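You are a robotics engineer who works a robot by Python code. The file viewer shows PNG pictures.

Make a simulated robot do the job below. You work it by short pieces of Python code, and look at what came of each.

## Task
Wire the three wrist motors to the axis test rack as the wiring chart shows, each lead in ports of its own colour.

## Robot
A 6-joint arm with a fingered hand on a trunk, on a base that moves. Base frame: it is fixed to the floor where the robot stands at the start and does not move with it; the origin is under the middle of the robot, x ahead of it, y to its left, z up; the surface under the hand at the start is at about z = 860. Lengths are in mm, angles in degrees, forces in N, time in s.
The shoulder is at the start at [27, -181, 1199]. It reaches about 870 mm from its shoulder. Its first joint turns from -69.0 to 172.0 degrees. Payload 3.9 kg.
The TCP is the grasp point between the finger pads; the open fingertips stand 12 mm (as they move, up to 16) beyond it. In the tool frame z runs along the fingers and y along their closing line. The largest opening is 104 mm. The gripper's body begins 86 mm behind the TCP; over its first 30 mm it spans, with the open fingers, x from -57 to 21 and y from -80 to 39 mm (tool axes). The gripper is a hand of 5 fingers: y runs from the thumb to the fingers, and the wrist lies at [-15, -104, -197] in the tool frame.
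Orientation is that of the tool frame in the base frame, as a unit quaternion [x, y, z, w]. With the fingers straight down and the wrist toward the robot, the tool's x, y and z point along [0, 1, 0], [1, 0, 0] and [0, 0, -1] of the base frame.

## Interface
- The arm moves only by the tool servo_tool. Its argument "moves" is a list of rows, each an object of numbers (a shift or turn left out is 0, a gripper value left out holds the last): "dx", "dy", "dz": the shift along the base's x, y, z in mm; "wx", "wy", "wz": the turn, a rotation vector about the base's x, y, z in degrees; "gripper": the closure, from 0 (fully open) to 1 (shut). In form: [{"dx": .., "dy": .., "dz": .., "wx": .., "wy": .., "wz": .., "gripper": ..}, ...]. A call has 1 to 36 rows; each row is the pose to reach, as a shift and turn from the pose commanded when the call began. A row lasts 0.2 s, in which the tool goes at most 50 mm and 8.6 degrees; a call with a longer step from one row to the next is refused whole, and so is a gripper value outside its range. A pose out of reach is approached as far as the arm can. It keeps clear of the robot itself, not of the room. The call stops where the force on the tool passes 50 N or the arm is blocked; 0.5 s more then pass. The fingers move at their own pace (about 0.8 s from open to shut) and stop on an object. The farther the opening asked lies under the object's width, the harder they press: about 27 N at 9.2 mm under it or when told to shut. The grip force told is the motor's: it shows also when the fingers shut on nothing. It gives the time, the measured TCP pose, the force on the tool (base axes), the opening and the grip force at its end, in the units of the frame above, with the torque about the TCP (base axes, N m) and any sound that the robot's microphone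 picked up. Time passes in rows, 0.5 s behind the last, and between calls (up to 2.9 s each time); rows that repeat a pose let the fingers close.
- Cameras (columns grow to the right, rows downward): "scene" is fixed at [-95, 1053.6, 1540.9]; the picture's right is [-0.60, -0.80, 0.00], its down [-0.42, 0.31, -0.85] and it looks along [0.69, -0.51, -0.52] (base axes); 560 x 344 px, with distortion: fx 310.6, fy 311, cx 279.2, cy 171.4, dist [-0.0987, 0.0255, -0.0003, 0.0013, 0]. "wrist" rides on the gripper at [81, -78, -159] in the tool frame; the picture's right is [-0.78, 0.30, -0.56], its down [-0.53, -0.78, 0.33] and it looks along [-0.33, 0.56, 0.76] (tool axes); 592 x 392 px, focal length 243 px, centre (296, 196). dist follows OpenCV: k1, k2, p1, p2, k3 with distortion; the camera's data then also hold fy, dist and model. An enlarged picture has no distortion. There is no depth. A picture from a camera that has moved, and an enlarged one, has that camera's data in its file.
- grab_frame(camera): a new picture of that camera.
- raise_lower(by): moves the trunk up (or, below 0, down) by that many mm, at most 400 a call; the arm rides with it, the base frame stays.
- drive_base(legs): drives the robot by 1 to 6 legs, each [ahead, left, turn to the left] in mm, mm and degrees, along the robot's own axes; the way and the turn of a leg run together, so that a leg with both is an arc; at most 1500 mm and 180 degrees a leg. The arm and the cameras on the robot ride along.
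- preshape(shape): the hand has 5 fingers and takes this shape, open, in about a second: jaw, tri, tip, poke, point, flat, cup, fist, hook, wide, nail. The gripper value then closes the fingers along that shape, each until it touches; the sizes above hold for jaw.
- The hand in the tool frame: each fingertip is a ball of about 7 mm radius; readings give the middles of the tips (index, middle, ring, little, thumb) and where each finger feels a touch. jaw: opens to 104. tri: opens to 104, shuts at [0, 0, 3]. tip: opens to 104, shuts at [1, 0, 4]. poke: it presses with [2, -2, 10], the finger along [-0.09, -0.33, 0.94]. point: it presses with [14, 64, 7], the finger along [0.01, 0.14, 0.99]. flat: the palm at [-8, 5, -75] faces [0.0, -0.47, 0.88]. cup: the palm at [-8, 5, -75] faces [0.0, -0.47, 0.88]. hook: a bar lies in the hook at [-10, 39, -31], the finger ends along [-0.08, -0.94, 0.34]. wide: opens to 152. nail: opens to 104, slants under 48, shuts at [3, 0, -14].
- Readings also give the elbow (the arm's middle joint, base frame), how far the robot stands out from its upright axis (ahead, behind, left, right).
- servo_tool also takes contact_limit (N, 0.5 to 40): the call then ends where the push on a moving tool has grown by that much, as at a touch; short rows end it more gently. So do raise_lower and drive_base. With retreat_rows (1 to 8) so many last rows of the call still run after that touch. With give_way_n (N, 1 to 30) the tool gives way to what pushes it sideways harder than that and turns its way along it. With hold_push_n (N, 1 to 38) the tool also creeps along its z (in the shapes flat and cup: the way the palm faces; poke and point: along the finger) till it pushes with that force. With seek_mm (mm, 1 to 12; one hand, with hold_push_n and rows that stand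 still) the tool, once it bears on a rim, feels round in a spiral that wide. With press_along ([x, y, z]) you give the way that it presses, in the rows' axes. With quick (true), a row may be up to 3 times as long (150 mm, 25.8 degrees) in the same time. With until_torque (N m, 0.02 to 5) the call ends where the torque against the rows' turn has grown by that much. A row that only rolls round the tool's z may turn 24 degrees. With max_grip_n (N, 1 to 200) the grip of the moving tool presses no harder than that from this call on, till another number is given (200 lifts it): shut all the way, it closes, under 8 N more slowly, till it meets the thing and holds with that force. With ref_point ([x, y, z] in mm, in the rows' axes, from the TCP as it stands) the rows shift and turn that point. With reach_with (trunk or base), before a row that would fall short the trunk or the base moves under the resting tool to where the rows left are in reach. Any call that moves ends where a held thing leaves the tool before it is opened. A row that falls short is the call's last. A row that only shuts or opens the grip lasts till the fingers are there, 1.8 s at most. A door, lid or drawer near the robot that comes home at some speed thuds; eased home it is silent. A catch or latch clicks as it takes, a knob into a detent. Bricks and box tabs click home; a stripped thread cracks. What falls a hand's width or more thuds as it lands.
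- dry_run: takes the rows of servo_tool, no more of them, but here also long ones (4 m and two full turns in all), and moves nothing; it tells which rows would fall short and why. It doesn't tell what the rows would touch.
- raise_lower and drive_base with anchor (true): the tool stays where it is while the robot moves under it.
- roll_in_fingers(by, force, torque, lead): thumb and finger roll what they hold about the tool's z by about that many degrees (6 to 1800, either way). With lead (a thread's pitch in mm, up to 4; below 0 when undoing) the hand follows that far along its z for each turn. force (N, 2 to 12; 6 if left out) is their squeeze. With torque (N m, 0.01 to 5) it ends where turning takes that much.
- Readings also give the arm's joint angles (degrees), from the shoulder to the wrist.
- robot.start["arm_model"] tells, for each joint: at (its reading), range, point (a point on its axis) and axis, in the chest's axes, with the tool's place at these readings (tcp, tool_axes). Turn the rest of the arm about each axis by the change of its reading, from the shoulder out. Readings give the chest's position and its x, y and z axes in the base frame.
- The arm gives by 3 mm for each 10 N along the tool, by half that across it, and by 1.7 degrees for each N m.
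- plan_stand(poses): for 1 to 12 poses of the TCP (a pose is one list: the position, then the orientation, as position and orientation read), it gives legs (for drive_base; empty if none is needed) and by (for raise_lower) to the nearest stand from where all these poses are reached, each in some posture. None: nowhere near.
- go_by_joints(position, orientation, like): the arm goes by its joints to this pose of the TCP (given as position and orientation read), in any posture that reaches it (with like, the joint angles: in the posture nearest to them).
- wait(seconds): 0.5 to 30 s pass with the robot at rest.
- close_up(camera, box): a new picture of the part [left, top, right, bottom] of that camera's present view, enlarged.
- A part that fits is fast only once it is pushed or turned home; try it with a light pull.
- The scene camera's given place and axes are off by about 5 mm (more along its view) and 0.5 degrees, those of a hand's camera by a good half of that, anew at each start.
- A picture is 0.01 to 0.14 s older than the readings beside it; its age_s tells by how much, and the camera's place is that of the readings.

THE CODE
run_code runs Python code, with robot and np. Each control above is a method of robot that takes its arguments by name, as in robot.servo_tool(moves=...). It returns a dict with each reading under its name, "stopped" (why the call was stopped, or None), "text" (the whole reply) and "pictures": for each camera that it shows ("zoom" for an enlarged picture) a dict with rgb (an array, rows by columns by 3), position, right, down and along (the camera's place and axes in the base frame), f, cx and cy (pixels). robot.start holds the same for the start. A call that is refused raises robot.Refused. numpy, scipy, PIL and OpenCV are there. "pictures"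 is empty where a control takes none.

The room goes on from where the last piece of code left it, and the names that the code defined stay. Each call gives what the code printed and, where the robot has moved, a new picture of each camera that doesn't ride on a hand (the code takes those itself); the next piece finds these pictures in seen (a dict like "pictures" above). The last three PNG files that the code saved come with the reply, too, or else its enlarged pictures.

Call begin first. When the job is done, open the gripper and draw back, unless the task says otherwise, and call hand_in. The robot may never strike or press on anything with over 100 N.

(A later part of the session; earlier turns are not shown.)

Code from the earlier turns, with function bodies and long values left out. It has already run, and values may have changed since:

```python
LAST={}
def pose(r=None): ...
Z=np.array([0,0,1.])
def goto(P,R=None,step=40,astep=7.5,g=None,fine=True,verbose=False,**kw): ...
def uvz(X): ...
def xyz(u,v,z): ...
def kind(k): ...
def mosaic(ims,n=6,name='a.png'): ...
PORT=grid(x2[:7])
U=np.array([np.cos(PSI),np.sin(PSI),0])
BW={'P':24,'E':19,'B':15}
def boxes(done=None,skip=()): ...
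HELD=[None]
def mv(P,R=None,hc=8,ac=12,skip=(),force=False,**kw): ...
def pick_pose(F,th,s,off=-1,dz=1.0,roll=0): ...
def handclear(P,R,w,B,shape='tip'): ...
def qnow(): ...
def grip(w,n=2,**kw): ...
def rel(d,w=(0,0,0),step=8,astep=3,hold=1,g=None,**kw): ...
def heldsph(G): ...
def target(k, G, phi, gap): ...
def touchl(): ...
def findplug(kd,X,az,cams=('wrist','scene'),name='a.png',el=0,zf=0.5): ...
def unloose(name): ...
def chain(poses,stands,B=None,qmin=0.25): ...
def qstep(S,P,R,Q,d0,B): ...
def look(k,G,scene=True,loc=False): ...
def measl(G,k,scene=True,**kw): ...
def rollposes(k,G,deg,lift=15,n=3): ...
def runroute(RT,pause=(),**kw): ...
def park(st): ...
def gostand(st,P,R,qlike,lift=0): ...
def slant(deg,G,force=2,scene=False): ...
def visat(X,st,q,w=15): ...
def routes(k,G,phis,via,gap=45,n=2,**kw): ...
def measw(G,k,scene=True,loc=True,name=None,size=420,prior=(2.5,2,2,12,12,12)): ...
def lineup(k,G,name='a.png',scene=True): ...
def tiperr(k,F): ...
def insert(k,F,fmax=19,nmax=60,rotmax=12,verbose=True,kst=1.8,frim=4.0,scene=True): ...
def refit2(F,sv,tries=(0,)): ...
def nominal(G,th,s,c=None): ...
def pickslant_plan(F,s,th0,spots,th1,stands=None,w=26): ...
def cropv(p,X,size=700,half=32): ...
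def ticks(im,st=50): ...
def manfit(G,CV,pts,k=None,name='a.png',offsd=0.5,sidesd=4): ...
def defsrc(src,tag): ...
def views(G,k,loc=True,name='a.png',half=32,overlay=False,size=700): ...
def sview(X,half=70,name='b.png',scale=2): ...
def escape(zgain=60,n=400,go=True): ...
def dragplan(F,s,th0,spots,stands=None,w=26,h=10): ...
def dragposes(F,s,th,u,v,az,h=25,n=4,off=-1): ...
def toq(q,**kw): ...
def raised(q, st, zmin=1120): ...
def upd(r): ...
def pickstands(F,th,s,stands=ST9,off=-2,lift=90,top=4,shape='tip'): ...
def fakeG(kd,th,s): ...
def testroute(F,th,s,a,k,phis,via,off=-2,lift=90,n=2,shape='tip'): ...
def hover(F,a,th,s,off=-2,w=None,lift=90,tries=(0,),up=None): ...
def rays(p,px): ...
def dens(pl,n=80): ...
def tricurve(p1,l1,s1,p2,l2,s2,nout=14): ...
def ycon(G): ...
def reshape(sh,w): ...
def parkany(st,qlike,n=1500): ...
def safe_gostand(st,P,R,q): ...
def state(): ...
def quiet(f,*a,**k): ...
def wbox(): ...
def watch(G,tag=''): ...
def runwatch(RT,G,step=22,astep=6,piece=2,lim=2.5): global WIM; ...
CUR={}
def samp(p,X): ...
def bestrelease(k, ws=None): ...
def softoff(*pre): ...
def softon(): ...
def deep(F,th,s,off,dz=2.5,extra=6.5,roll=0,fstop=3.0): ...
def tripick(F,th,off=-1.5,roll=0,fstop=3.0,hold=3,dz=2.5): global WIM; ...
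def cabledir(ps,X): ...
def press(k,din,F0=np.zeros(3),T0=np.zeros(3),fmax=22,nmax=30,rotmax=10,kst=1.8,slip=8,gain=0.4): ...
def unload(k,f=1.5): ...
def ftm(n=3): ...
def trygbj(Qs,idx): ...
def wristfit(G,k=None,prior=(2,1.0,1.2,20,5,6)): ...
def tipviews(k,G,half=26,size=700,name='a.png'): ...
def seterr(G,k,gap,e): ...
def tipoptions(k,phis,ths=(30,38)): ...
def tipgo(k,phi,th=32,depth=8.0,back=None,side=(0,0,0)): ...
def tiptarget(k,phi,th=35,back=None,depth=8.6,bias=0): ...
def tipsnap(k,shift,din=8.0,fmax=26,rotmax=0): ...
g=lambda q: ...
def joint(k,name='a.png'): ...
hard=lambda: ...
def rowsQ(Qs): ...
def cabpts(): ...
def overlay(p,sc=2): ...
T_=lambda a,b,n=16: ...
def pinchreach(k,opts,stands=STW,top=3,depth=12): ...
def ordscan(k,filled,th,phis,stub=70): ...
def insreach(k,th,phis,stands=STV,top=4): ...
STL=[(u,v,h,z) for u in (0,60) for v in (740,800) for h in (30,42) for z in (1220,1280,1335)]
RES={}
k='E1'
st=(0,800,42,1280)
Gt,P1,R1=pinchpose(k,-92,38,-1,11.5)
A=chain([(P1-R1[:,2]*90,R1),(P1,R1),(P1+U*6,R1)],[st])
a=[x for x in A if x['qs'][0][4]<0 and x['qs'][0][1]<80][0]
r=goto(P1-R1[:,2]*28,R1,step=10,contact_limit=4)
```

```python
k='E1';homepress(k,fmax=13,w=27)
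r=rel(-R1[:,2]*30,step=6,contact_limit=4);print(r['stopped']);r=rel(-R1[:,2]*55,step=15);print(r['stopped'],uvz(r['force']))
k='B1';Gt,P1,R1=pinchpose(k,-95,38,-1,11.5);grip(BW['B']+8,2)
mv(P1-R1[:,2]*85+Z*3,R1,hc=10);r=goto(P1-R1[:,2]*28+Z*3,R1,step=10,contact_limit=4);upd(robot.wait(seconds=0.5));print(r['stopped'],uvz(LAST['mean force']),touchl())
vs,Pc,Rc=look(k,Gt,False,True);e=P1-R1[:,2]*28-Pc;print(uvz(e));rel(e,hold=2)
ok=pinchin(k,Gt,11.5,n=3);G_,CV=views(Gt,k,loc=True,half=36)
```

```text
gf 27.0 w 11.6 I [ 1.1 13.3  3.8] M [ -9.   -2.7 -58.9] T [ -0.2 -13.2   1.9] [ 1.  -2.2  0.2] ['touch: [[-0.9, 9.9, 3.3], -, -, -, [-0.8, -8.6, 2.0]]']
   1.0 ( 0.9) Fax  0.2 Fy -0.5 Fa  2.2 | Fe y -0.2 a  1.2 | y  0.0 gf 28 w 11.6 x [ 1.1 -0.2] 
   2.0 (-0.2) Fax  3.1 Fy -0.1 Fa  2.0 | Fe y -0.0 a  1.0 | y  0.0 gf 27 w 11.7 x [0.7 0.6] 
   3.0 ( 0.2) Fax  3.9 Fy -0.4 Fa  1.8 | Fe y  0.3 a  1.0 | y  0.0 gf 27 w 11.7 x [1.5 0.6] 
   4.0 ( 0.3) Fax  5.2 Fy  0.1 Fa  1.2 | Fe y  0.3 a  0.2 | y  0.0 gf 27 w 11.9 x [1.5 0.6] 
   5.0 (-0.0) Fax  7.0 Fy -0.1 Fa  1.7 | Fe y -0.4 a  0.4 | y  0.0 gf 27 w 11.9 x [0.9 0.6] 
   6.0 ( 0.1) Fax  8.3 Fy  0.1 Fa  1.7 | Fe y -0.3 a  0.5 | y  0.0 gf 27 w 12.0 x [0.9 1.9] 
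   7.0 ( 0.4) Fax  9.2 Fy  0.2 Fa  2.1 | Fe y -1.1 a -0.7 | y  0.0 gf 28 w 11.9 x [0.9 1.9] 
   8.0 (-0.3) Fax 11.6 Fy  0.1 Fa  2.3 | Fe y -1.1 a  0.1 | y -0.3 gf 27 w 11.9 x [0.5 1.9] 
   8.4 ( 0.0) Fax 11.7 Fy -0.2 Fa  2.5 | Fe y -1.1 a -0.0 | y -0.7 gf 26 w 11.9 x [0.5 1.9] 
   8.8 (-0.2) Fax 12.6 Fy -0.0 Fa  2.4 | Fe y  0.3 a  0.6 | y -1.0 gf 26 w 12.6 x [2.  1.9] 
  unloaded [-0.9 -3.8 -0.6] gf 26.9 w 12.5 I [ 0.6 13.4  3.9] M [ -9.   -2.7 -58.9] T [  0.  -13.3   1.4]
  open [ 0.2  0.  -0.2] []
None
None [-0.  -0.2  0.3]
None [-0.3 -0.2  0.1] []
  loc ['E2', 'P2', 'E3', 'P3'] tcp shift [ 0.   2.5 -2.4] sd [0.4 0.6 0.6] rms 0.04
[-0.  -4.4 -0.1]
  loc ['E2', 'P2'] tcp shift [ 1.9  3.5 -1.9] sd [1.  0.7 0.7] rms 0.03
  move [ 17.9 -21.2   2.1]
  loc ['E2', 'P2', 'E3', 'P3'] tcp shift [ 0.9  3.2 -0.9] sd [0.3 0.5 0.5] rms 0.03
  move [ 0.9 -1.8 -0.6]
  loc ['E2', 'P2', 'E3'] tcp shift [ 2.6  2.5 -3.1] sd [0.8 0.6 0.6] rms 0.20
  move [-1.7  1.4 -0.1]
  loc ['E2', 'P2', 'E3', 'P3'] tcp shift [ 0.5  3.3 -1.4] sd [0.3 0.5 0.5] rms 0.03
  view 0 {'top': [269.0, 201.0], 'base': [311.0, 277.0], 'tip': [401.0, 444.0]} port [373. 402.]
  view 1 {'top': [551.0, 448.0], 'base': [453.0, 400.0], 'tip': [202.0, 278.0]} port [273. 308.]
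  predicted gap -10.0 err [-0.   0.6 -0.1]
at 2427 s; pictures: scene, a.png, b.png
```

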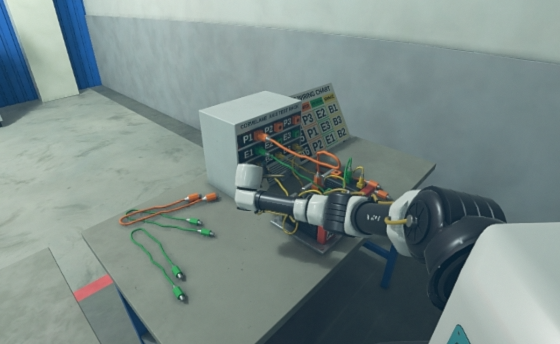

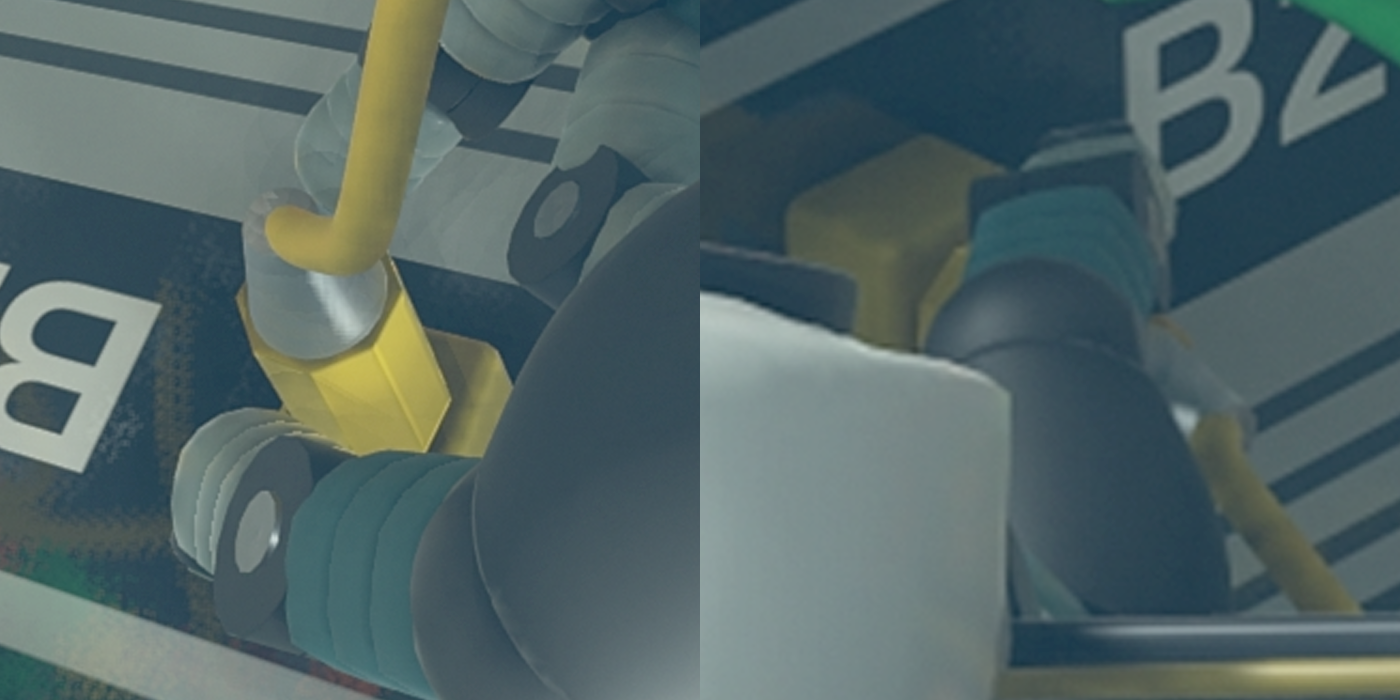

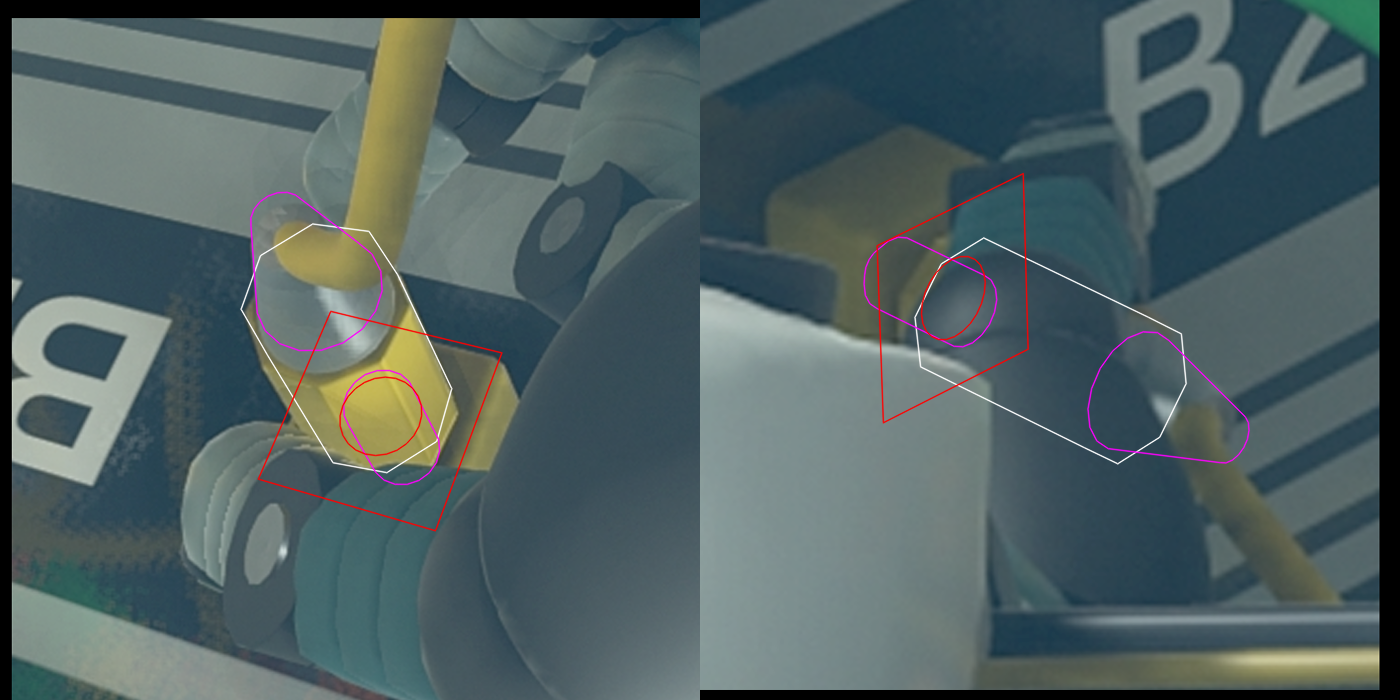

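```python
k='B1';rel(xyz(1.8,0.5,0.6),hold=2);homepress(k,fmax=13,w=24)
r=rel(-R1[:,2]*30,step=6,contact_limit=4);print(r['stopped']);r=rel(-R1[:,2]*70,step=15);print(r['stopped'],uvz(r['force']))
Cs=[xyz(805,v,z) for v in (560,600,650) for z in (1100,1150,1200,1250)]
o=camplan(Cs,[PORT[k] for k in ('P1','E1','B1')],n=3000,top=120)
for x in o[:4]: print(x[3].round())
print(qnow())
```

```text
gf 27.4 w 7.0 I [ 0.8 11.   4.2] M [ -7.3  -3.4 -57.8] T [ -0.5 -10.7   2.1] [ 0.6 -2.8 -0. ] ['touch: [[-0.4, 8.2, 2.9], -, -, -, [-0.4, -7.3, 1.1]]']
   1.0 ( 0.3) Fax  0.9 Fy -0.4 Fa  2.8 | Fe y  0.1 a  1.8 | y  0.2 gf 27 w 7.0 x [0.8 0.6] 
   2.0 (-0.6) Fax  3.6 Fy -0.1 Fa  1.9 | Fe y  1.5 a  0.2 | y  0.2 gf 27 w 7.0 x [0.8 1.2] 
   3.0 (-0.1) Fax  4.4 Fy -1.0 Fa  1.8 | Fe y -0.2 a  0.9 | y  0.7 gf 26 w 7.0 x [0.8 1.7] 
   4.0 (-0.4) Fax  6.2 Fy -0.3 Fa  2.1 | Fe y  1.2 a  0.6 | y  0.7 gf 27 w 7.0 x [0.8 1.7] 
   5.0 (-1.3) Fax  8.8 Fy -2.0 Fa  1.6 | Fe y  0.5 a -0.2 | y  1.1 gf 27 w 7.0 x [0.8 1.7] 
   6.0 (-0.9) Fax  9.6 Fy -1.5 Fa  1.9 | Fe y  1.2 a -0.4 | y  1.1 gf 27 w 7.4 x [0.8 1.7] 
   7.0 (-1.5) Fax 11.9 Fy -1.2 Fa  1.7 | Fe y  1.8 a -0.6 | y  1.4 gf 28 w 7.5 x [0.8 1.7] 
   7.4 (-1.2) Fax 12.1 Fy -1.5 Fa  2.1 | Fe y  1.9 a  0.2 | y  1.9 gf 27 w 7.7 x [0.8 1.7] 
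   7.8 (-1.4) Fax 12.9 Fy -3.1 Fa  1.9 | Fe y  0.7 a -0.5 | y  2.4 gf 27 w 7.3 x [1.8 1.7] 
  unloaded [-1.1 -5.4  1.2] gf 27.2 w 6.8 I [1.8 9.9 3.7] M [ -7.3  -3.4 -57.8] T [ -1.1 -10.5   1.5]
  open [ 0.1 -0.1  0.2] []
None
None [ 0.5 -0.7 -0.3]
cam cands 951 0 []
[  1.1  51.8  79.4  -5.6 -85.1 -89.3]
at 2457 s; pictures: scene
```

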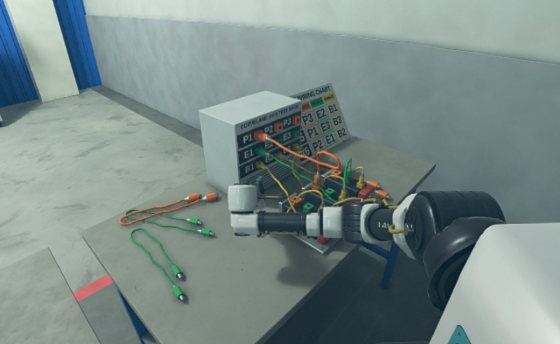

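```python
p=sview(xyz(820,730,865),60,'a.png',2)
for kd,X,az in (('E',xyz(701,813,870),200),('E',xyz(637,848,870),190),('E',xyz(850,655,870),-115),('E',xyz(777,660,870),-125)):
    F=findplug(kd,X,az,cams=('scene',),name=None,zf=0.2)
```

```text
plug [700.1 814.1 869.9] (173.3, -3.0) off [0. 0. 0.] cost 7
plug [635.  849.6 870. ] (174.0, -3.0) off [0. 0. 0.] cost 6
plug [848.  656.2 869.9] (-152.3, -0.3) off [0. 0. 0.] cost 9
plug [774.9 660.7 870. ] (-151.8, -0.2) off [0. 0. 0.] cost 6
at 2457 s; pictures: a.png
```

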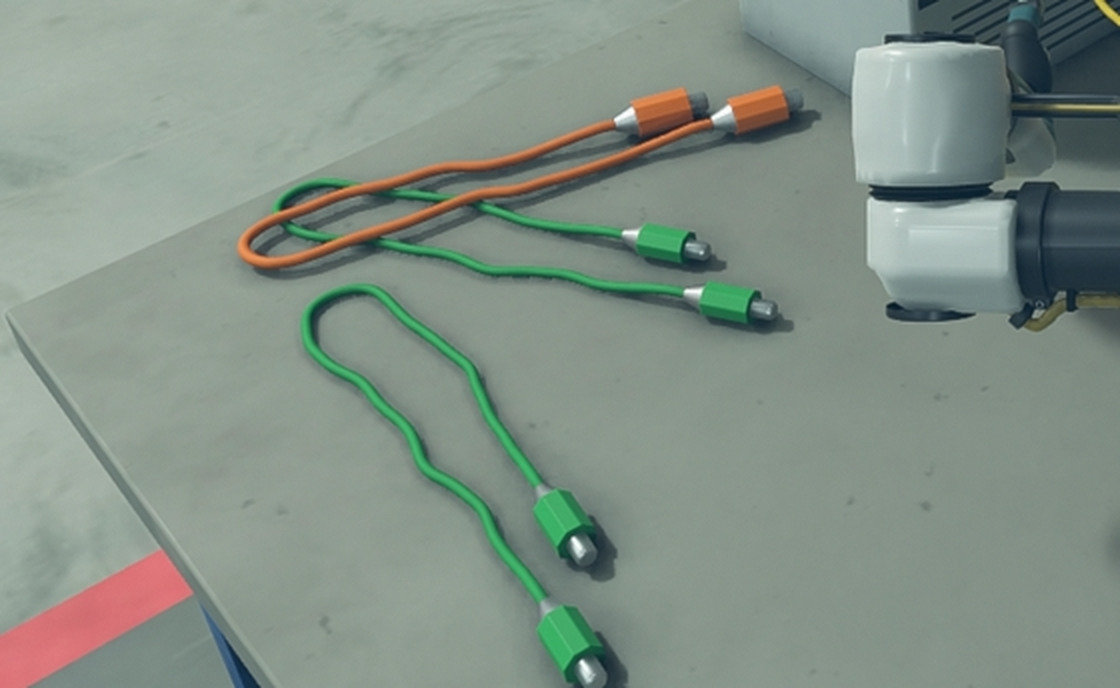

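```python
Fa=findplug('E',xyz(700,814,870),174,cams=('scene',),name=None,zf=0.2);Fb=findplug('E',xyz(635,850,870),174,cams=('scene',),name=None,zf=0.2)
mosaic(Fa['ims']+Fb['ims'],name='a.png')
unloose('g2a');unloose('g2b')
STP=[(u,v,h,z) for u in (-40,40,120) for v in (575,650,725,800) for h in (0,15,30,42) for z in (1110,1220,1335) if not(u==120 and h>30)]
for F in (Fa,Fb):
    A,P,R=pickstands(F,16,1,stands=STP,shape='tri',top=5)
```

```text
plug [700.1 814.1 870. ] (173.3, -2.9) off [0. 0. 0.] cost 6
plug [635.  849.6 870. ] (174.0, -3.0) off [0. 0. 0.] cost 6
th 16 s 1 (107.7, 'Lg1b0', 47) 33
    (40, 800, 42, 1110) 1.03 [-40.0, 120.0, 71.0, 4.0, 58.0, 94.0]
    (40, 800, 42, 1220) 0.63 [42.0, 44.0, 39.0, -107.0, 91.0, 111.0]
    (120, 650, 30, 1220) 0.63 [49.0, 14.0, 49.0, -130.0, 90.0, 125.0]
    (40, 725, 42, 1110) 0.62 [-46.0, 132.0, 72.0, 17.0, 53.0, 92.0]
    (120, 800, 30, 1335) 0.58 [37.0, 26.0, 37.0, -119.0, 83.0, 104.0]
th 16 s 1 (149.6, 'Lg1b0', 47) 50
    (40, 800, 42, 1335) 0.99 [25.0, 32.0, 68.0, 67.0, -84.0, -48.0]
    (40, 800, 42, 1110) 1.23 [-30.0, 116.0, 88.0, -9.0, 46.0, 104.0]
    (40, 725, 42, 1335) 0.87 [33.0, 23.0, 60.0, 57.0, -83.0, -48.0]
    (40, 650, 42, 1335) 0.86 [44.0, 14.0, 45.0, 49.0, -79.0, -51.0]
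    (40, 800, 42, 1220) 0.79 [28.0, 44.0, 63.0, -101.0, 88.0, 126.0]
at 2457 s; pictures: a.png
```

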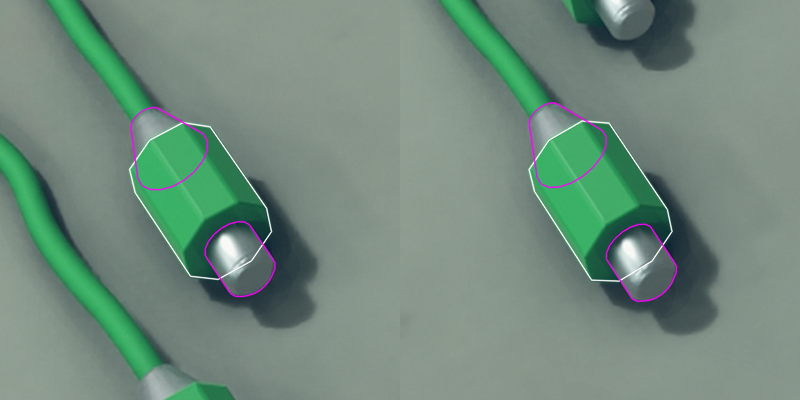

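```python
F=Fb;A,P,R=pickstands(F,16,1,stands=STP,shape='tri',top=0)
a=[x for x in A if x['st']==(40,800,42,1335) and x['qs'][0][4]<0][0]
softoff('A5B','E1')
RT=testroute(F,15,1,a,'A5E',(0,),[(520,640,1000),(430,440,1070),(450,320,1075)],shape='tri')
print(handclear(*target('A5E',fakeG('E',15,1),0,-13),23,boxes(skip=('A5E',)),'tri'));softon()
for gap in (45,20,0,-13): print(gap,handclear(*target('A5E',fakeG('E',15,1),0,gap),23,boxes(skip=('A5E',)),'tri'))
```

```text
th 16 s 1 (149.6, 'Lg1b0', 47) 50
phi 0 (7.3, 'plugA5B', 28) turn 90 route dies at 1
(7.3, 'plugA5B', 28)
45 (7.8, 'CA5B_9', 16)
20 (-9.1, 'CA5B_7', 16)
0 (-4.5, 'CA5B_10', 29)
-13 (-7.7, 'CA5B_10', 29)
at 2457 s; pictures: none, as the robot has not moved
```

```python
softoff('A5B','E1');OKS=[]
for nm,F in (('b',Fb),('a',Fa)):
    A,P,R=pickstands(F,16,1,stands=STP,shape='tri',top=0);seen_=[]
    for a in A:
        if a['qual']<0.5 or any(np.abs(a['qs'][1]-q).max()<28 for q in seen_): continue
        seen_.append(a['qs'][1]);print(nm,a['st'],round(a['qual'],2),a['qs'][1].round(),end=' ')
        RT=testroute(F,15,1,a,'A5E',(0,),[(560,680,1000),(440,440,1070),(455,320,1075)],shape='tri')
        if RT: OKS.append((nm,a,RT))
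softon()
```

```text
th 16 s 1 (149.6, 'Lg1b0', 47) 50
b (40, 800, 42, 1335) 0.99 [ 25.  32.  68.  67. -84. -48.] phi 0 (7.3, 'plugA5B', 28) turn 90 route 0.89 path 0.32 final 1.11 [(0, [20.0, 575.0, 42.0, 1270.0]), (2, [-110.0, 725.0, 0.0, 1270.0]), (6, [-110.0, 650.0, 0.0, 1270.0])] [  29.   33.   75.   92.  -53. -142.]
     seen True
b (40, 800, 42, 1110) 1.23 [-30. 116.  88.  -9.  46. 104.] phi 0 (7.3, 'plugA5B', 28) turn 90 route dies at 1
b (40, 800, 42, 1220) 0.79 [  28.   44.   63. -101.   88.  126.] phi 0 (7.3, 'plugA5B', 28) turn 90 route 0.95 path 0.26 final 1.02 [(0, [20.0, 650.0, 30.0, 1200.0]), (2, [-40.0, 575.0, 0.0, 1200.0])] [ 16.  37.  88. -83.  45.  39.]
     seen True
b (120, 575, 30, 1220) 0.73 [  48.    1.   53. -141.   87.  132.] phi 0 (7.3, 'plugA5B', 28) turn 90 route 0.96 path 0.26 final 1.02 [(0, [20.0, 650.0, 30.0, 1200.0]), (2, [-40.0, 575.0, 0.0, 1200.0])] [ 16.  37.  88. -83.  45.  39.]
     seen True
b (120, 575, 30, 1335) 0.53 [ 49.  -9.  38.  33. -73. -49.] phi 0 (7.3, 'plugA5B', 28) turn 90 route 0.94 path 0.32 final 1.11 [(0, [20.0, 575.0, 42.0, 1270.0]), (2, [-110.0, 725.0, 0.0, 1270.0]), (6, [-110.0, 650.0, 0.0, 1270.0])] [  29.   33.   75.   92.  -53. -142.]
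     seen True
th 16 s 1 (107.7, 'Lg1b0', 47) 33
a (40, 800, 42, 1110) 1.03 [-40. 120.  71.   4.  58.  94.] phi 0 (7.3, 'plugA5B', 28) turn 90 route dies at 1
a (40, 800, 42, 1220) 0.63 [  42.   44.   39. -107.   91.  111.] phi 0 (7.3, 'plugA5B', 28) turn 90 route 0.81 path 0.25 final 1.09 [(0, [125.0, 800.0, 15.0, 1340.0]), (2, [-110.0, 650.0, 15.0, 1340.0]), (4, [-40.0, 650.0, 0.0, 1340.0])] [ 16.  30.  55. -64.  54.   0.]
     seen True
a (120, 650, 30, 1220) 0.63 [  49.   14.   49. -130.   90.  125.] phi 0 (7.3, 'plugA5B', 28) turn 90 route 0.81 path 0.25 final 1.09 [(0, [125.0, 800.0, 15.0, 1340.0]), (2, [-110.0, 650.0, 15.0, 1340.0]), (4, [-40.0, 650.0, 0.0, 1340.0])] [ 16.  30.  55. -64.  54.   0.]
     seen True
a (40, 800, 42, 1220) 0.52 [ 38.  42.  66.  74. -95. -45.] phi 0 (7.3, 'plugA5B', 28) turn 90 route 0.89 path 0.23 final 1.11 [(0, [20.0, 725.0, 30.0, 1200.0]), (2, [-110.0, 725.0, 0.0, 1270.0]), (6, [-110.0, 650.0, 0.0, 1270.0])] [  29.   33.   75.   92.  -53. -142.]
     seen True
a (120, 650, 30, 1335) 0.55 [ 50.   4.  36.  42. -79. -57.] phi 0 (7.3, 'plugA5B', 28) turn 90 route 0.86 path 0.25 final 1.11 [(0, [80.0, 725.0, 30.0, 1270.0]), (2, [-110.0, 800.0, 0.0, 1270.0]), (4, [-110.0, 650.0, 0.0, 1270.0])] [  29.   33.   75.   92.  -53. -142.]
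     seen True
a (40, 575, 30, 1110) 0.52 [ 81.   2.  35.  39. -94. -42.] phi 0 (7.3, 'plugA5B', 28) turn 90 route 0.85 path 0.23 final 1.11 [(0, [20.0, 725.0, 30.0, 1200.0]), (2, [-110.0, 725.0, 0.0, 1270.0]), (6, [-110.0, 650.0, 0.0, 1270.0])] [  29.   33.   75.   92.  -53. -142.]
     seen True
at 2457 s; pictures: none, as the robot has not moved
```

```python
softoff('A5B','E1'); F=Fb; a=OKS[0][1]
for via in ([(600,760,960),(500,600,1000),(440,440,1060),(460,320,1070)],[(520,700,980),(400,480,1040),(440,320,1070)],[(620,700,1050),(450,500,1050),(440,320,1070)],[(540,800,980),(400,600,1020),(400,400,1060),(460,310,1070)]):
    RT=testroute(F,15,1,a,'A5E',(0,),via,shape='tri')
softon()
```

```text
phi 0 (7.3, 'plugA5B', 28) turn 90 route 1.08 path 0.44 final 1.11 [(2, [-40.0, 800.0, 15.0, 1270.0]), (4, [-110.0, 800.0, 0.0, 1270.0]), (6, [-110.0, 650.0, 0.0, 1270.0])] [  29.   33.   75.   92.  -53. -142.]
     seen True
phi 0 (7.3, 'plugA5B', 28) turn 90 route dies at 3
phi 0 (7.3, 'plugA5B', 28) turn 90 route 0.76 path 0.23 final 1.11 [(0, [20.0, 800.0, 30.0, 1340.0]), (2, [-40.0, 800.0, 0.0, 1270.0]), (4, [-110.0, 800.0, 0.0, 1270.0]), (6, [-110.0, 650.0, 0.0, 1270.0])] [  29.   33.   75.   92.  -53. -142.]
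     seen True
phi 0 (7.3, 'plugA5B', 28) turn 90 route dies at 3
at 2457 s; pictures: none, as the robot has not moved
```

```python
F=Fb;a=OKS[0][1];P,R=pick_pose(F,16,1,off=-1.5)
rel(xyz(-30,60,60),step=20);reshape('tri',33)
travel(a['st'],P+Z*90,R,a['qs'][0])
F2=hover(F,a,16,1,off=-1.5,w=33);mosaic(F2['ims'],name='a.png')
```

```text
stand [  36.8  798.3   42.3 1334.5]
path n 24 bad 0 hand 74 arm 87 self 182 sv 0.12 uvz [ 597.  511. 1201.] [ 778.  849. 1252.] q [  40.   52.  104.   91. -105.   -5.]
at [  37.  798.   42. 1333.] [ 24.5  39.1  82.6  73.3 -90.5 -35.2]
stand [  36.6  798.4   42.3 1332.8]
path n 2 bad 0 hand 91 arm 133 self 115 sv 0.29 uvz [637. 848. 964.] [637. 849. 966.] q [ 25.  39.  82.  73. -90. -35.]
refit [635.1 848.  870.2] (173.2, -0.4) d [-0.3  1.6  0.3  0.3  0.4 -0.8] cost 8
at 2478 s; pictures: scene, a.png
```

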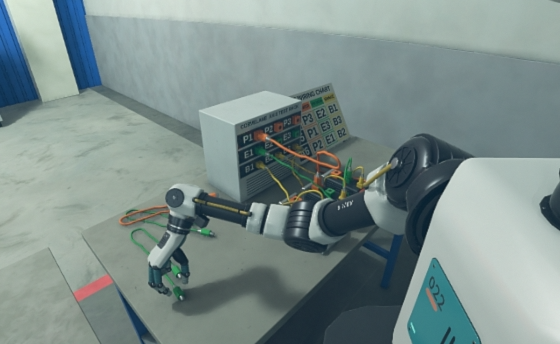

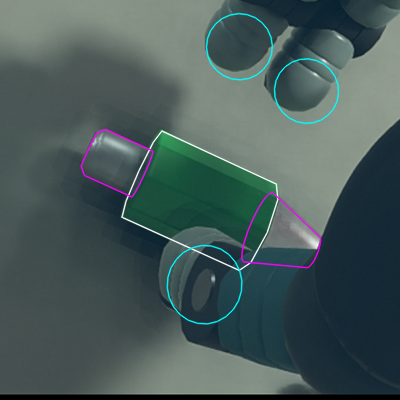

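```python
G=tripick(F2,16,off=-1.5,roll=-3,fstop=3)
```

```text
down: z 874.7 (aim 875.5) left 0.0 F [-0.3  0.1 -0.1] 
  deeper by 3.0 F 3.7 z 874.9
gf 27.1 w 14.9 I [ 7.5 14.1  4.1] M [-8.8 13.3  2.8] T [  1.3 -14.    2.5] [-0.15, 0.47, 2.77] ['touch: [[8.1, 9.7, 4.0], [-9.3, 9.9, 3.9], -, -, [0.3, -9.7, 2.4]]']
  lift ct [-0.3 -0.7  3.3] th 17 side -1 beyond [ 1.3 -2.1  2.1] gf 19 F [ 0.3  0.3 -0.2] cost 33
  later ct [-0.5 -0.7  3.6] th 16 side -6 beyond [ 2.5 -3.   1.1] gf 19 F [ 0.1 -0.  -0.3] cost 12
gf 19.3 w 14.4 I [ 9.3 13.5  3.8] M [-8.1 13.9  4.5] T [ -0.8 -15.1   2.3] ['touch: [[7.8, 8.2, 4.4], [-9.5, 10.4, 3.2], -, -, [-1.4, -9.4, 2.8]]']
at 2492 s; pictures: scene, a.png
```

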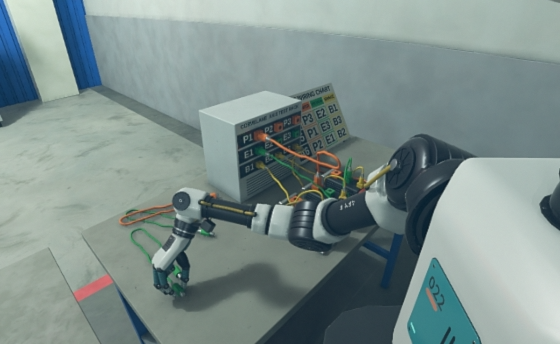

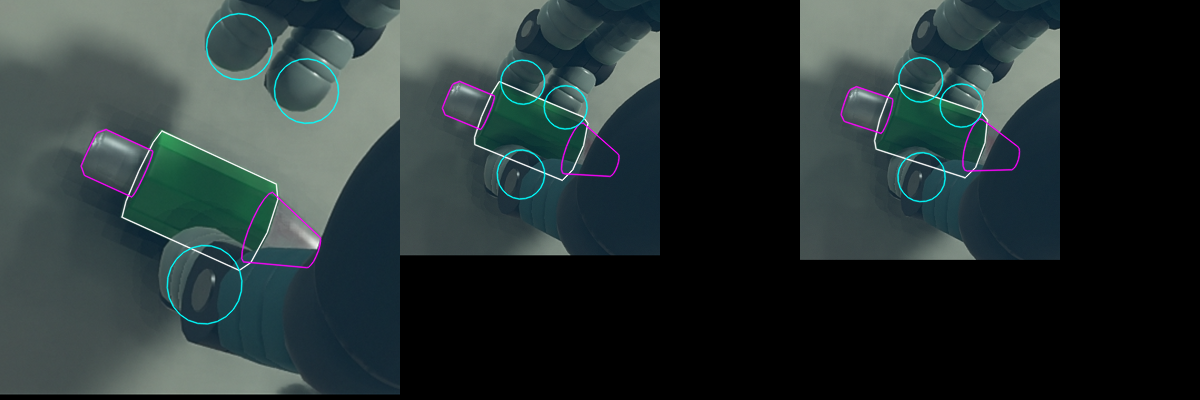

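```python
rel([0,0,70],step=15,hold=2);G=watch(G,'up');HELD[0]=heldsph(G)
softoff('A5B','E1')
RTs=routes('A5E',G,(0,),[(600,760,960),(500,600,1000),(440,440,1065),(470,330,1075)],gap=58)
if RTs: cabledir(RTs[0]['ps'],xyz(750,760,865))
```

```text
up ct [-0.9 -0.3  4.4] th 18 side -4 beyond [ 3.7 -1.5  1.5] gf 19 F [ 0.4  0.  -0.8] cost 21
carry phi 0 turn 88 hand (11.0, 'CA5P_9', 54)
route 1.15 path 0.51 final 1.09 [(2, [-40.0, 800.0, 15.0, 1270.0]), (4, [-110.0, 800.0, 0.0, 1270.0]), (8, [-110.0, 650.0, 0.0, 1270.0])] [  29.   33.   73.   94.  -54. -139.]
   home (7.7, 'plugA5B', 28) seen True
   [619. 803. 958.] anchor in tool [-0.9 -0.2  0.4] pin [-1.   0.1 -0.1] z [-0.2  0.1 -1. ]
   [600. 760. 960.] anchor in tool [-0.9  0.1  0.5] pin [-1.   0.1 -0.2] z [-0.1  0.1 -1. ]
   [550. 680. 980.] anchor in tool [-0.7  0.4  0.6] pin [-0.9  0.1 -0.5] z [ 0.2  0.1 -1. ]
   [ 500.  600. 1000.] anchor in tool [-0.5  0.5  0.7] pin [-0.8  0.  -0.6] z [ 0.4  0.1 -0.9]
   [ 470.  520. 1032.] anchor in tool [-0.3  0.6  0.8] pin [-0.6  0.  -0.8] z [ 0.6  0.  -0.8]
   [ 440.  440. 1065.] anchor in tool [-0.1  0.6  0.8] pin [-0.5  0.  -0.9] z [ 0.7  0.  -0.7]
   [ 455.  385. 1070.] anchor in tool [0.  0.7 0.7] pin [-0.3  0.  -0.9] z [ 0.8  0.  -0.6]
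   [ 470.  330. 1075.] anchor in tool [0.1 0.8 0.7] pin [-0.2  0.  -1. ] z [ 0.9  0.  -0.5]
   [ 511.  316. 1059.] anchor in tool [0.2 0.8 0.6] pin [-0.1  0.  -1. ] z [ 0.9  0.  -0.4]
   [ 552.  302. 1042.] anchor in tool [0.3 0.8 0.5] pin [-0.  0. -1.] z [ 0.9  0.  -0.3]
at 2494 s; pictures: scene, 3386_zoom.png
```

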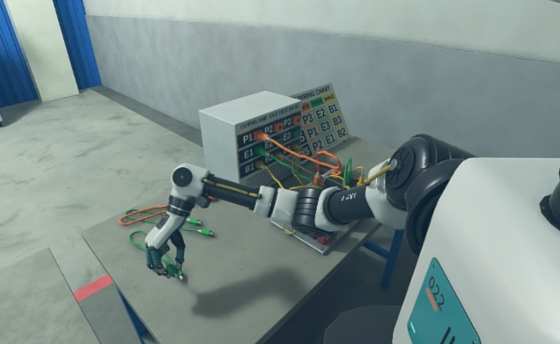

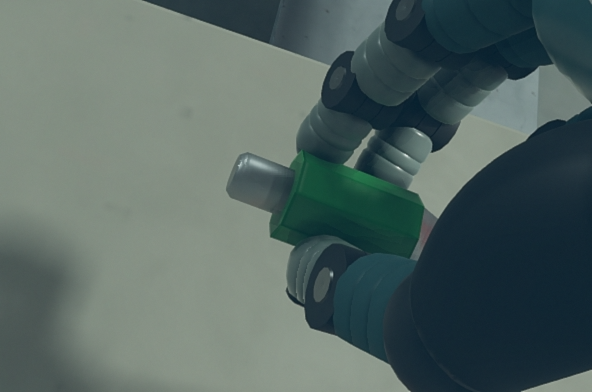

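```python
WIM=[]
for i in range(3): upd(robot.wait(seconds=2));G=watch(G,str(i));print(state())
mosaic(WIM,name='a.png')
```

```text
0 ct [-0.7 -0.1  4.8] th 17 side -1 beyond [ 4.  -1.2  2.2] gf 19 F [ 0.4 -0.5 -0.8] cost 29
gf 19.1 w 14.6 I [ 9.3 13.5  3.8] M [-8.9 14.2  3.5] T [  0.1 -14.1   2.8]
  1 ct [-0.8 -0.1  4.9] th 18 side -1 beyond [ 4.1 -1.1  2.3] gf 18 F [ 0.5 -0.1 -1.1] cost 30
gf 18.3 w 14.7 I [ 9.3 13.5  3.8] M [-8.9 14.2  3.5] T [  0.1 -14.1   2.8]
  2 ct [-0.8 -0.1  4.9] th 18 side -1 beyond [ 4.1 -1.1  2.3] gf 19 F [ 0.7 -0.  -0.4] cost 31
gf 18.8 w 14.7 I [ 9.3 13.5  3.8] M [-8.9 14.2  3.5] T [  0.1 -14.1   2.8]
at 2500 s; pictures: scene, a.png
```

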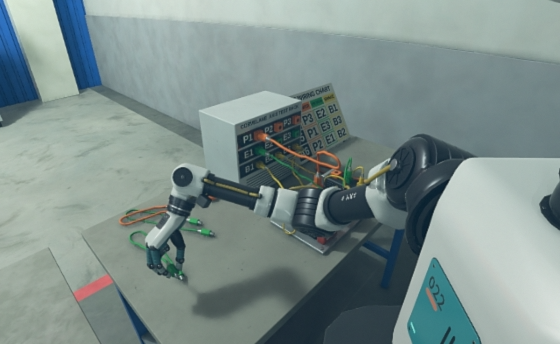

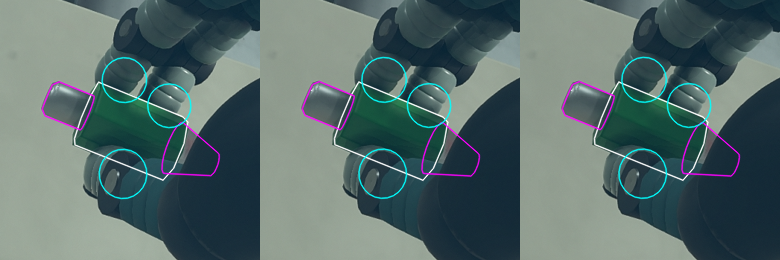

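```python
G=runwatch(RTs[0],G,lim=2.2)
print(state(),uvz(LAST['force']))
_=sview(xyz(600,480,980),75,'a.png',2)
```

```text
start ct [-0.8 -0.1  4.9] th 18 side -1 beyond [ 4.1 -1.2  2.2] gf 19 F [ 0.7 -0.  -0.4] cost 30
follow: hand 84 arm 50 self 125 sv 0.12 mg 30
  0 ct [-1.4 -0.1  5.2] th 18 side -0 beyond [ 5.2 -0.3  2.8] gf 18 F [-0.5 -0.6 -0.2] cost 44
follow: hand 68 arm 61 self 37 sv 0.18 mg 12
  2 ct [-1.9 -0.6  5.1] th 18 side 1 beyond [ 4.9 -0.2  3.7] gf 18 F [-0.5 -0.7 -0.5] cost 12
follow: hand 46 arm 51 self 35 sv 0.26 mg 16
  4 ct [-3.3 -0.6  5.6] th 19 side 2 beyond [5.9 0.5 4.6] gf 19 F [-1.   0.6 -0.4] cost 38
follow: hand 5 arm 103 self 187 sv 0.23 mg 41
Traceback (most recent call last):
  File "code356", line 1, in <module>
    G=runwatch(RTs[0],G,lim=2.2)
  File "code199", line 11, in runwatch
    if j is not None: followposes(RT['ps'][i:j],step=step,astep=astep)
                      ~~~~~~~~~~~^^^^^^^^^^^^^^^^^^^^^^^^^^^^^^^^^^^^^
  File "code72", line 9, in followposes
    if I['hand'].min()<min(8,I['hand'][0]-3) or I['arm'].min()<12: raise RuntimeError('clearance')
                                                                   ^^^^^^^^^^^^^^^^^^^^^^^^^^^^^^^
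RuntimeError: clearance
at 2519 s; pictures: scene, c.png
```

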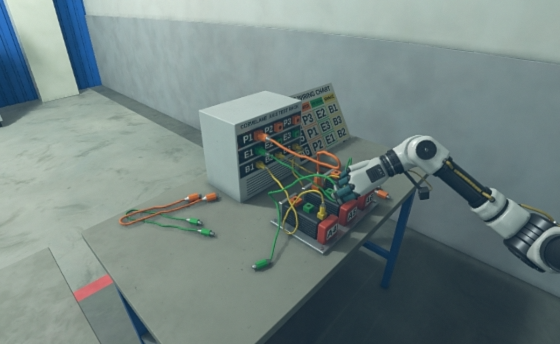

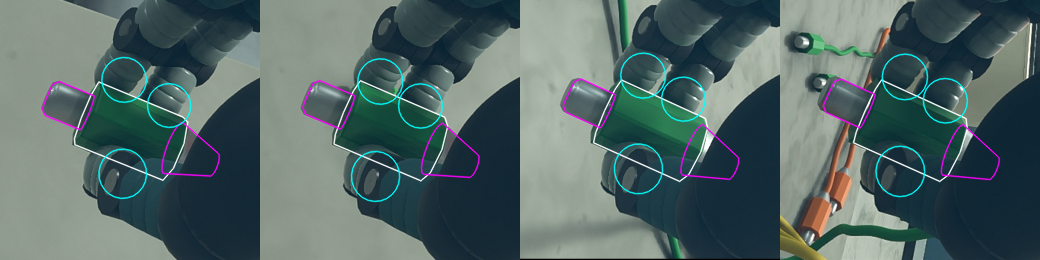

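```python
G=CUR['G'];print(state(),touchl(),uvz(pose()[0]))
G2,CV=views(G,None,loc=False,half=36)
_=sview(xyz(560,540,960),65,'c.png',2)
```

```text
gf 19.3 w 15.1 I [ 7.7 13.2  3.1] M [-8.7 13.9  3.2] T [ -0.2 -14.7   1.8] ['touch: [[8.0, 8.2, 3.0], [-9.5, 9.7, 2.9], -, -, [0.0, -11.1, 3.0]]'] [ 438.7  440.3 1065.2]
  view 0 {'top': [625.0, 474.0], 'base': [503.0, 419.0], 'tip': [133.0, 252.0]} port 
  view 1 {'top': [287.0, 56.0], 'base': [315.0, 187.0], 'tip': [399.0, 576.0]} port
at 2519 s; pictures: a.png, b.png, c.png
```

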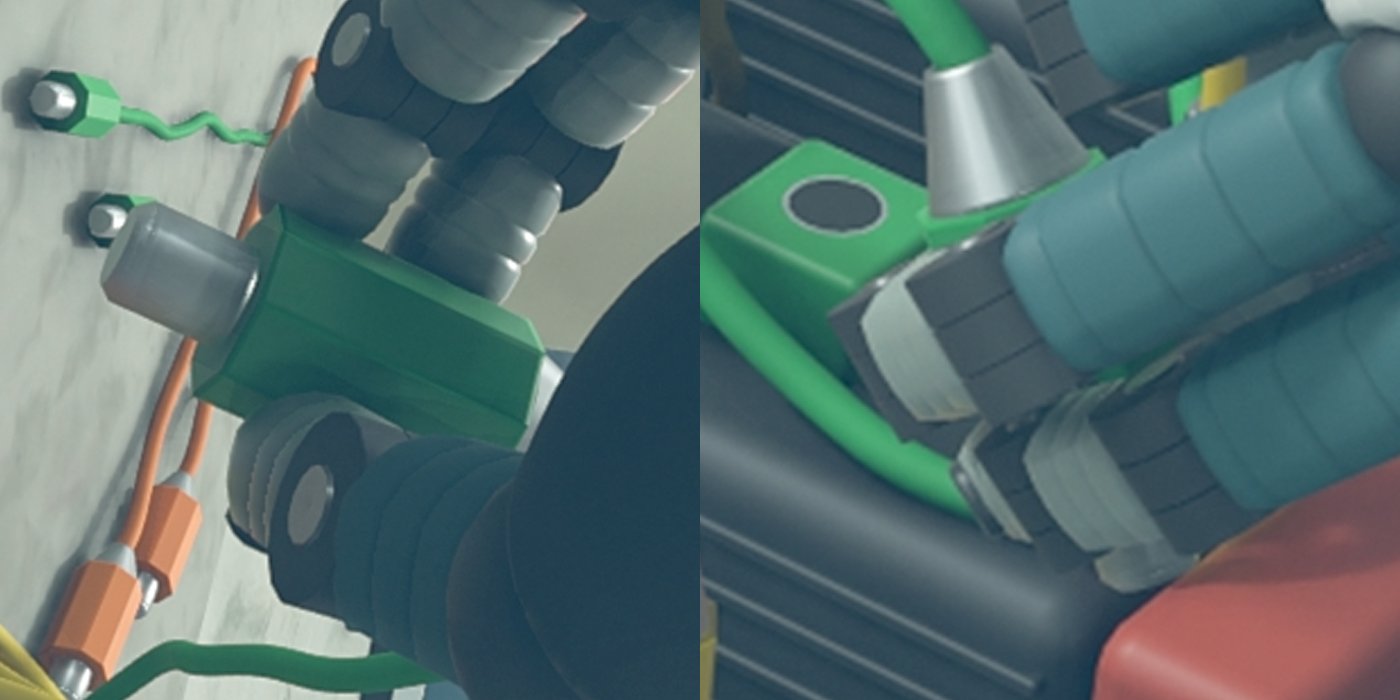

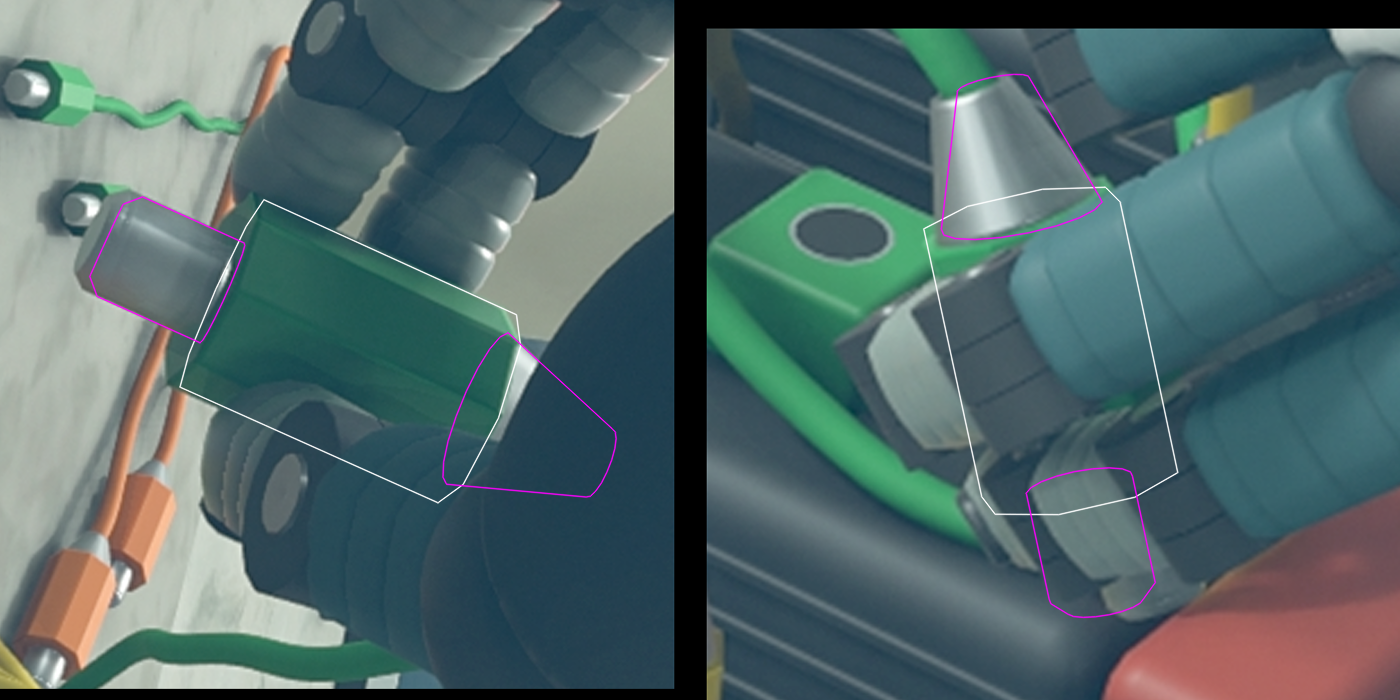

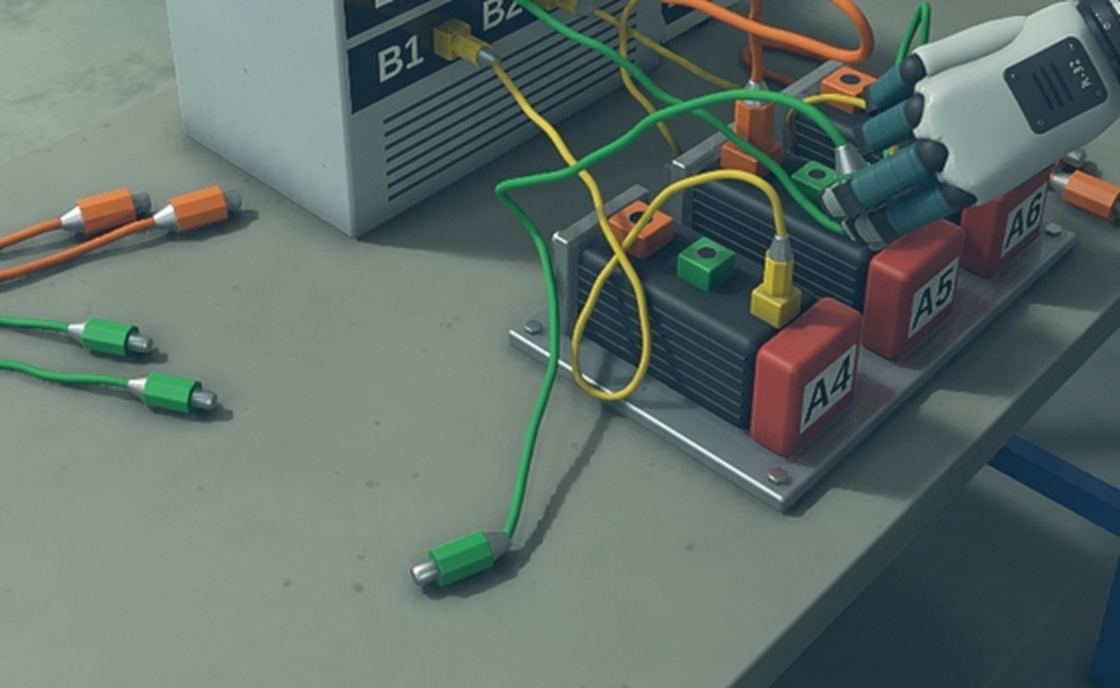

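```python
G=manfit(G2,CV,[(0,'tip',122,252,0.3),(1,'top',958,58,0.4),(1,'base',1006,183,0.6)][:1]+[(1,'top',258,58,0.4),(1,'base',306,183,0.6)],name=None)
G=quiet(ycon,G);print(G['ct'],G['Rt'][:,0]);HELD[0]=heldsph(G)
RTs=routes('A5E',G,(0,),[(430,400,1035),(440,320,1045),(500,312,1050)],gap=55,n=2)
```

```text
in hand c [-2.5 -3.   7.3] theta 9.4 side 2.9 | sd [1.2 1.9 1.2 4.7 3.4] cost 2
   res [ 0.5  0.4  0.4  0.3 -0.4  0.8] off [ 0.3 -0.2  0.4]
[-5.3 -0.6 12.7] [1.  0.1 0.2]
phi 0 (-3.2, 'plugA5B', 28)
at 2519 s; pictures: none, as the robot has not moved
```

```python
G=dict(CUR['G']);G['ct']=G['ct']+G['Rt'][:,0]*1.8
G=measw(G,None,True,loc=False,name='a.png',size=600,prior=(1.5,1,1.5,6,6,12))
```

```text
in hand c [-3.3 -0.4  6.1] theta 16.2 side 0.6 | sd [0.1 0.4 0.8 4.9 1.1 0.7] cost 43
    off [ 0.  -0.8  1. ]
at 2519 s; pictures: a.png
```

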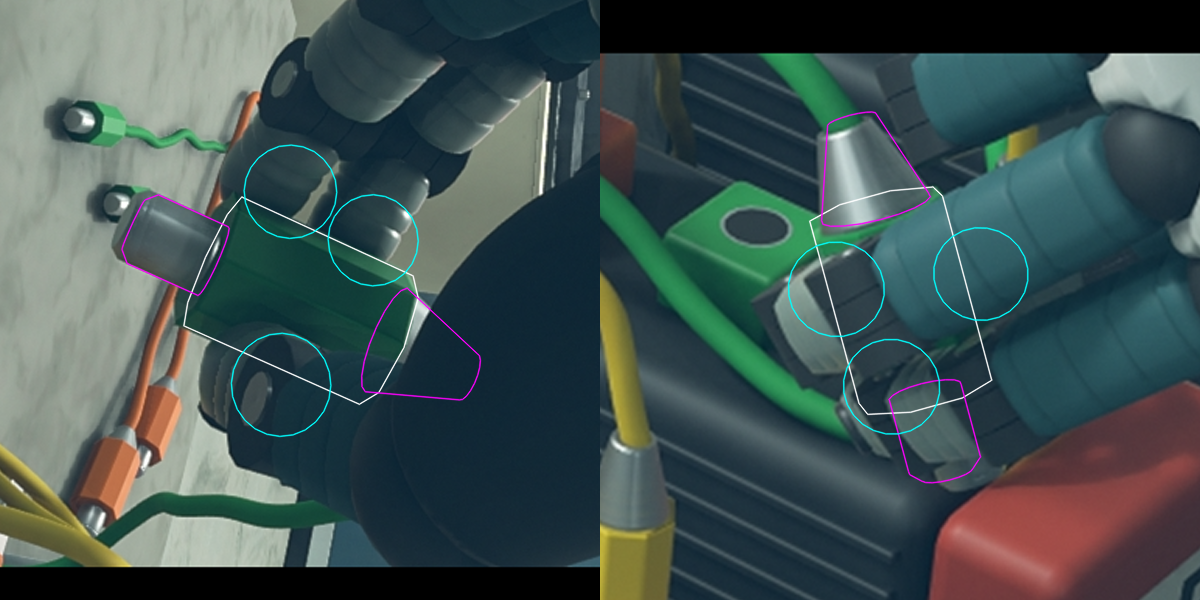

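```python
G['ct']=G['ct']+G['Rt'][:,0]*1.2;HELD[0]=heldsph(G)
RTs=routes('A5E',G,(0,),[(430,400,1035),(440,322,1045),(500,314,1050)],gap=55,n=2)
if RTs:
    runroute(RTs[0],step=22,astep=6);print(state(),uvz(LAST['force']))
    G=measw(G,'A5E',True,loc=True,name='a.png',size=600,prior=(2,1.5,2,6,8,12));_=sview(xyz(560,380,990),45,'b.png',2)
```

```text
carry phi 0 turn 29 hand (22.8, 'CA5P_9', 12)
route 1.64 path 0.70 final 1.16 [(6, [-110.0, 650.0, 0.0, 1270.0])] [  28.   33.   76.   90.  -53. -140.]
   home (4.5, 'plugA5B', 28) seen True
follow: hand 23 arm 103 self 184 sv 0.21 mg 36
stand [-108.8  658.1   -0.1 1271.1]
stop: None | pos [435.4, 400.2, 1049.6] F [-0.3, 0.4, -0.5] T [0.0, 0.03, 0.01] w 14.9 gf 19.1 q [21.3, 42.9, 0.0, 99.6, 84.2, -53.9, -111.3]
follow: hand 20 arm 93 self 105 sv 0.29 mg 43
gf 19.4 w 15.0 I [ 8.5 13.8  3.4] M [-8.7 13.9  3.2] T [ -0.2 -14.5   2.9] [ 0.2 -0.1 -0.2]
  loc ['A5E', 'E2'] tcp shift [-0.1  1.  -0. ] sd [0.6 0.4 1.1] rms 0.01
in hand c [-1.8 -1.8  5. ] theta 6.3 side 2.1 | sd [0.2 0.4 0.9 3.8 1.1 0.8] cost 78
  tip-port uvz [-5.9  2.5 52.8] axis [-18.   2. -98.] tilt 10.3
    off [-0.7  0.7 -1.6]
at 2529 s; pictures: scene, a.png, b.png
```

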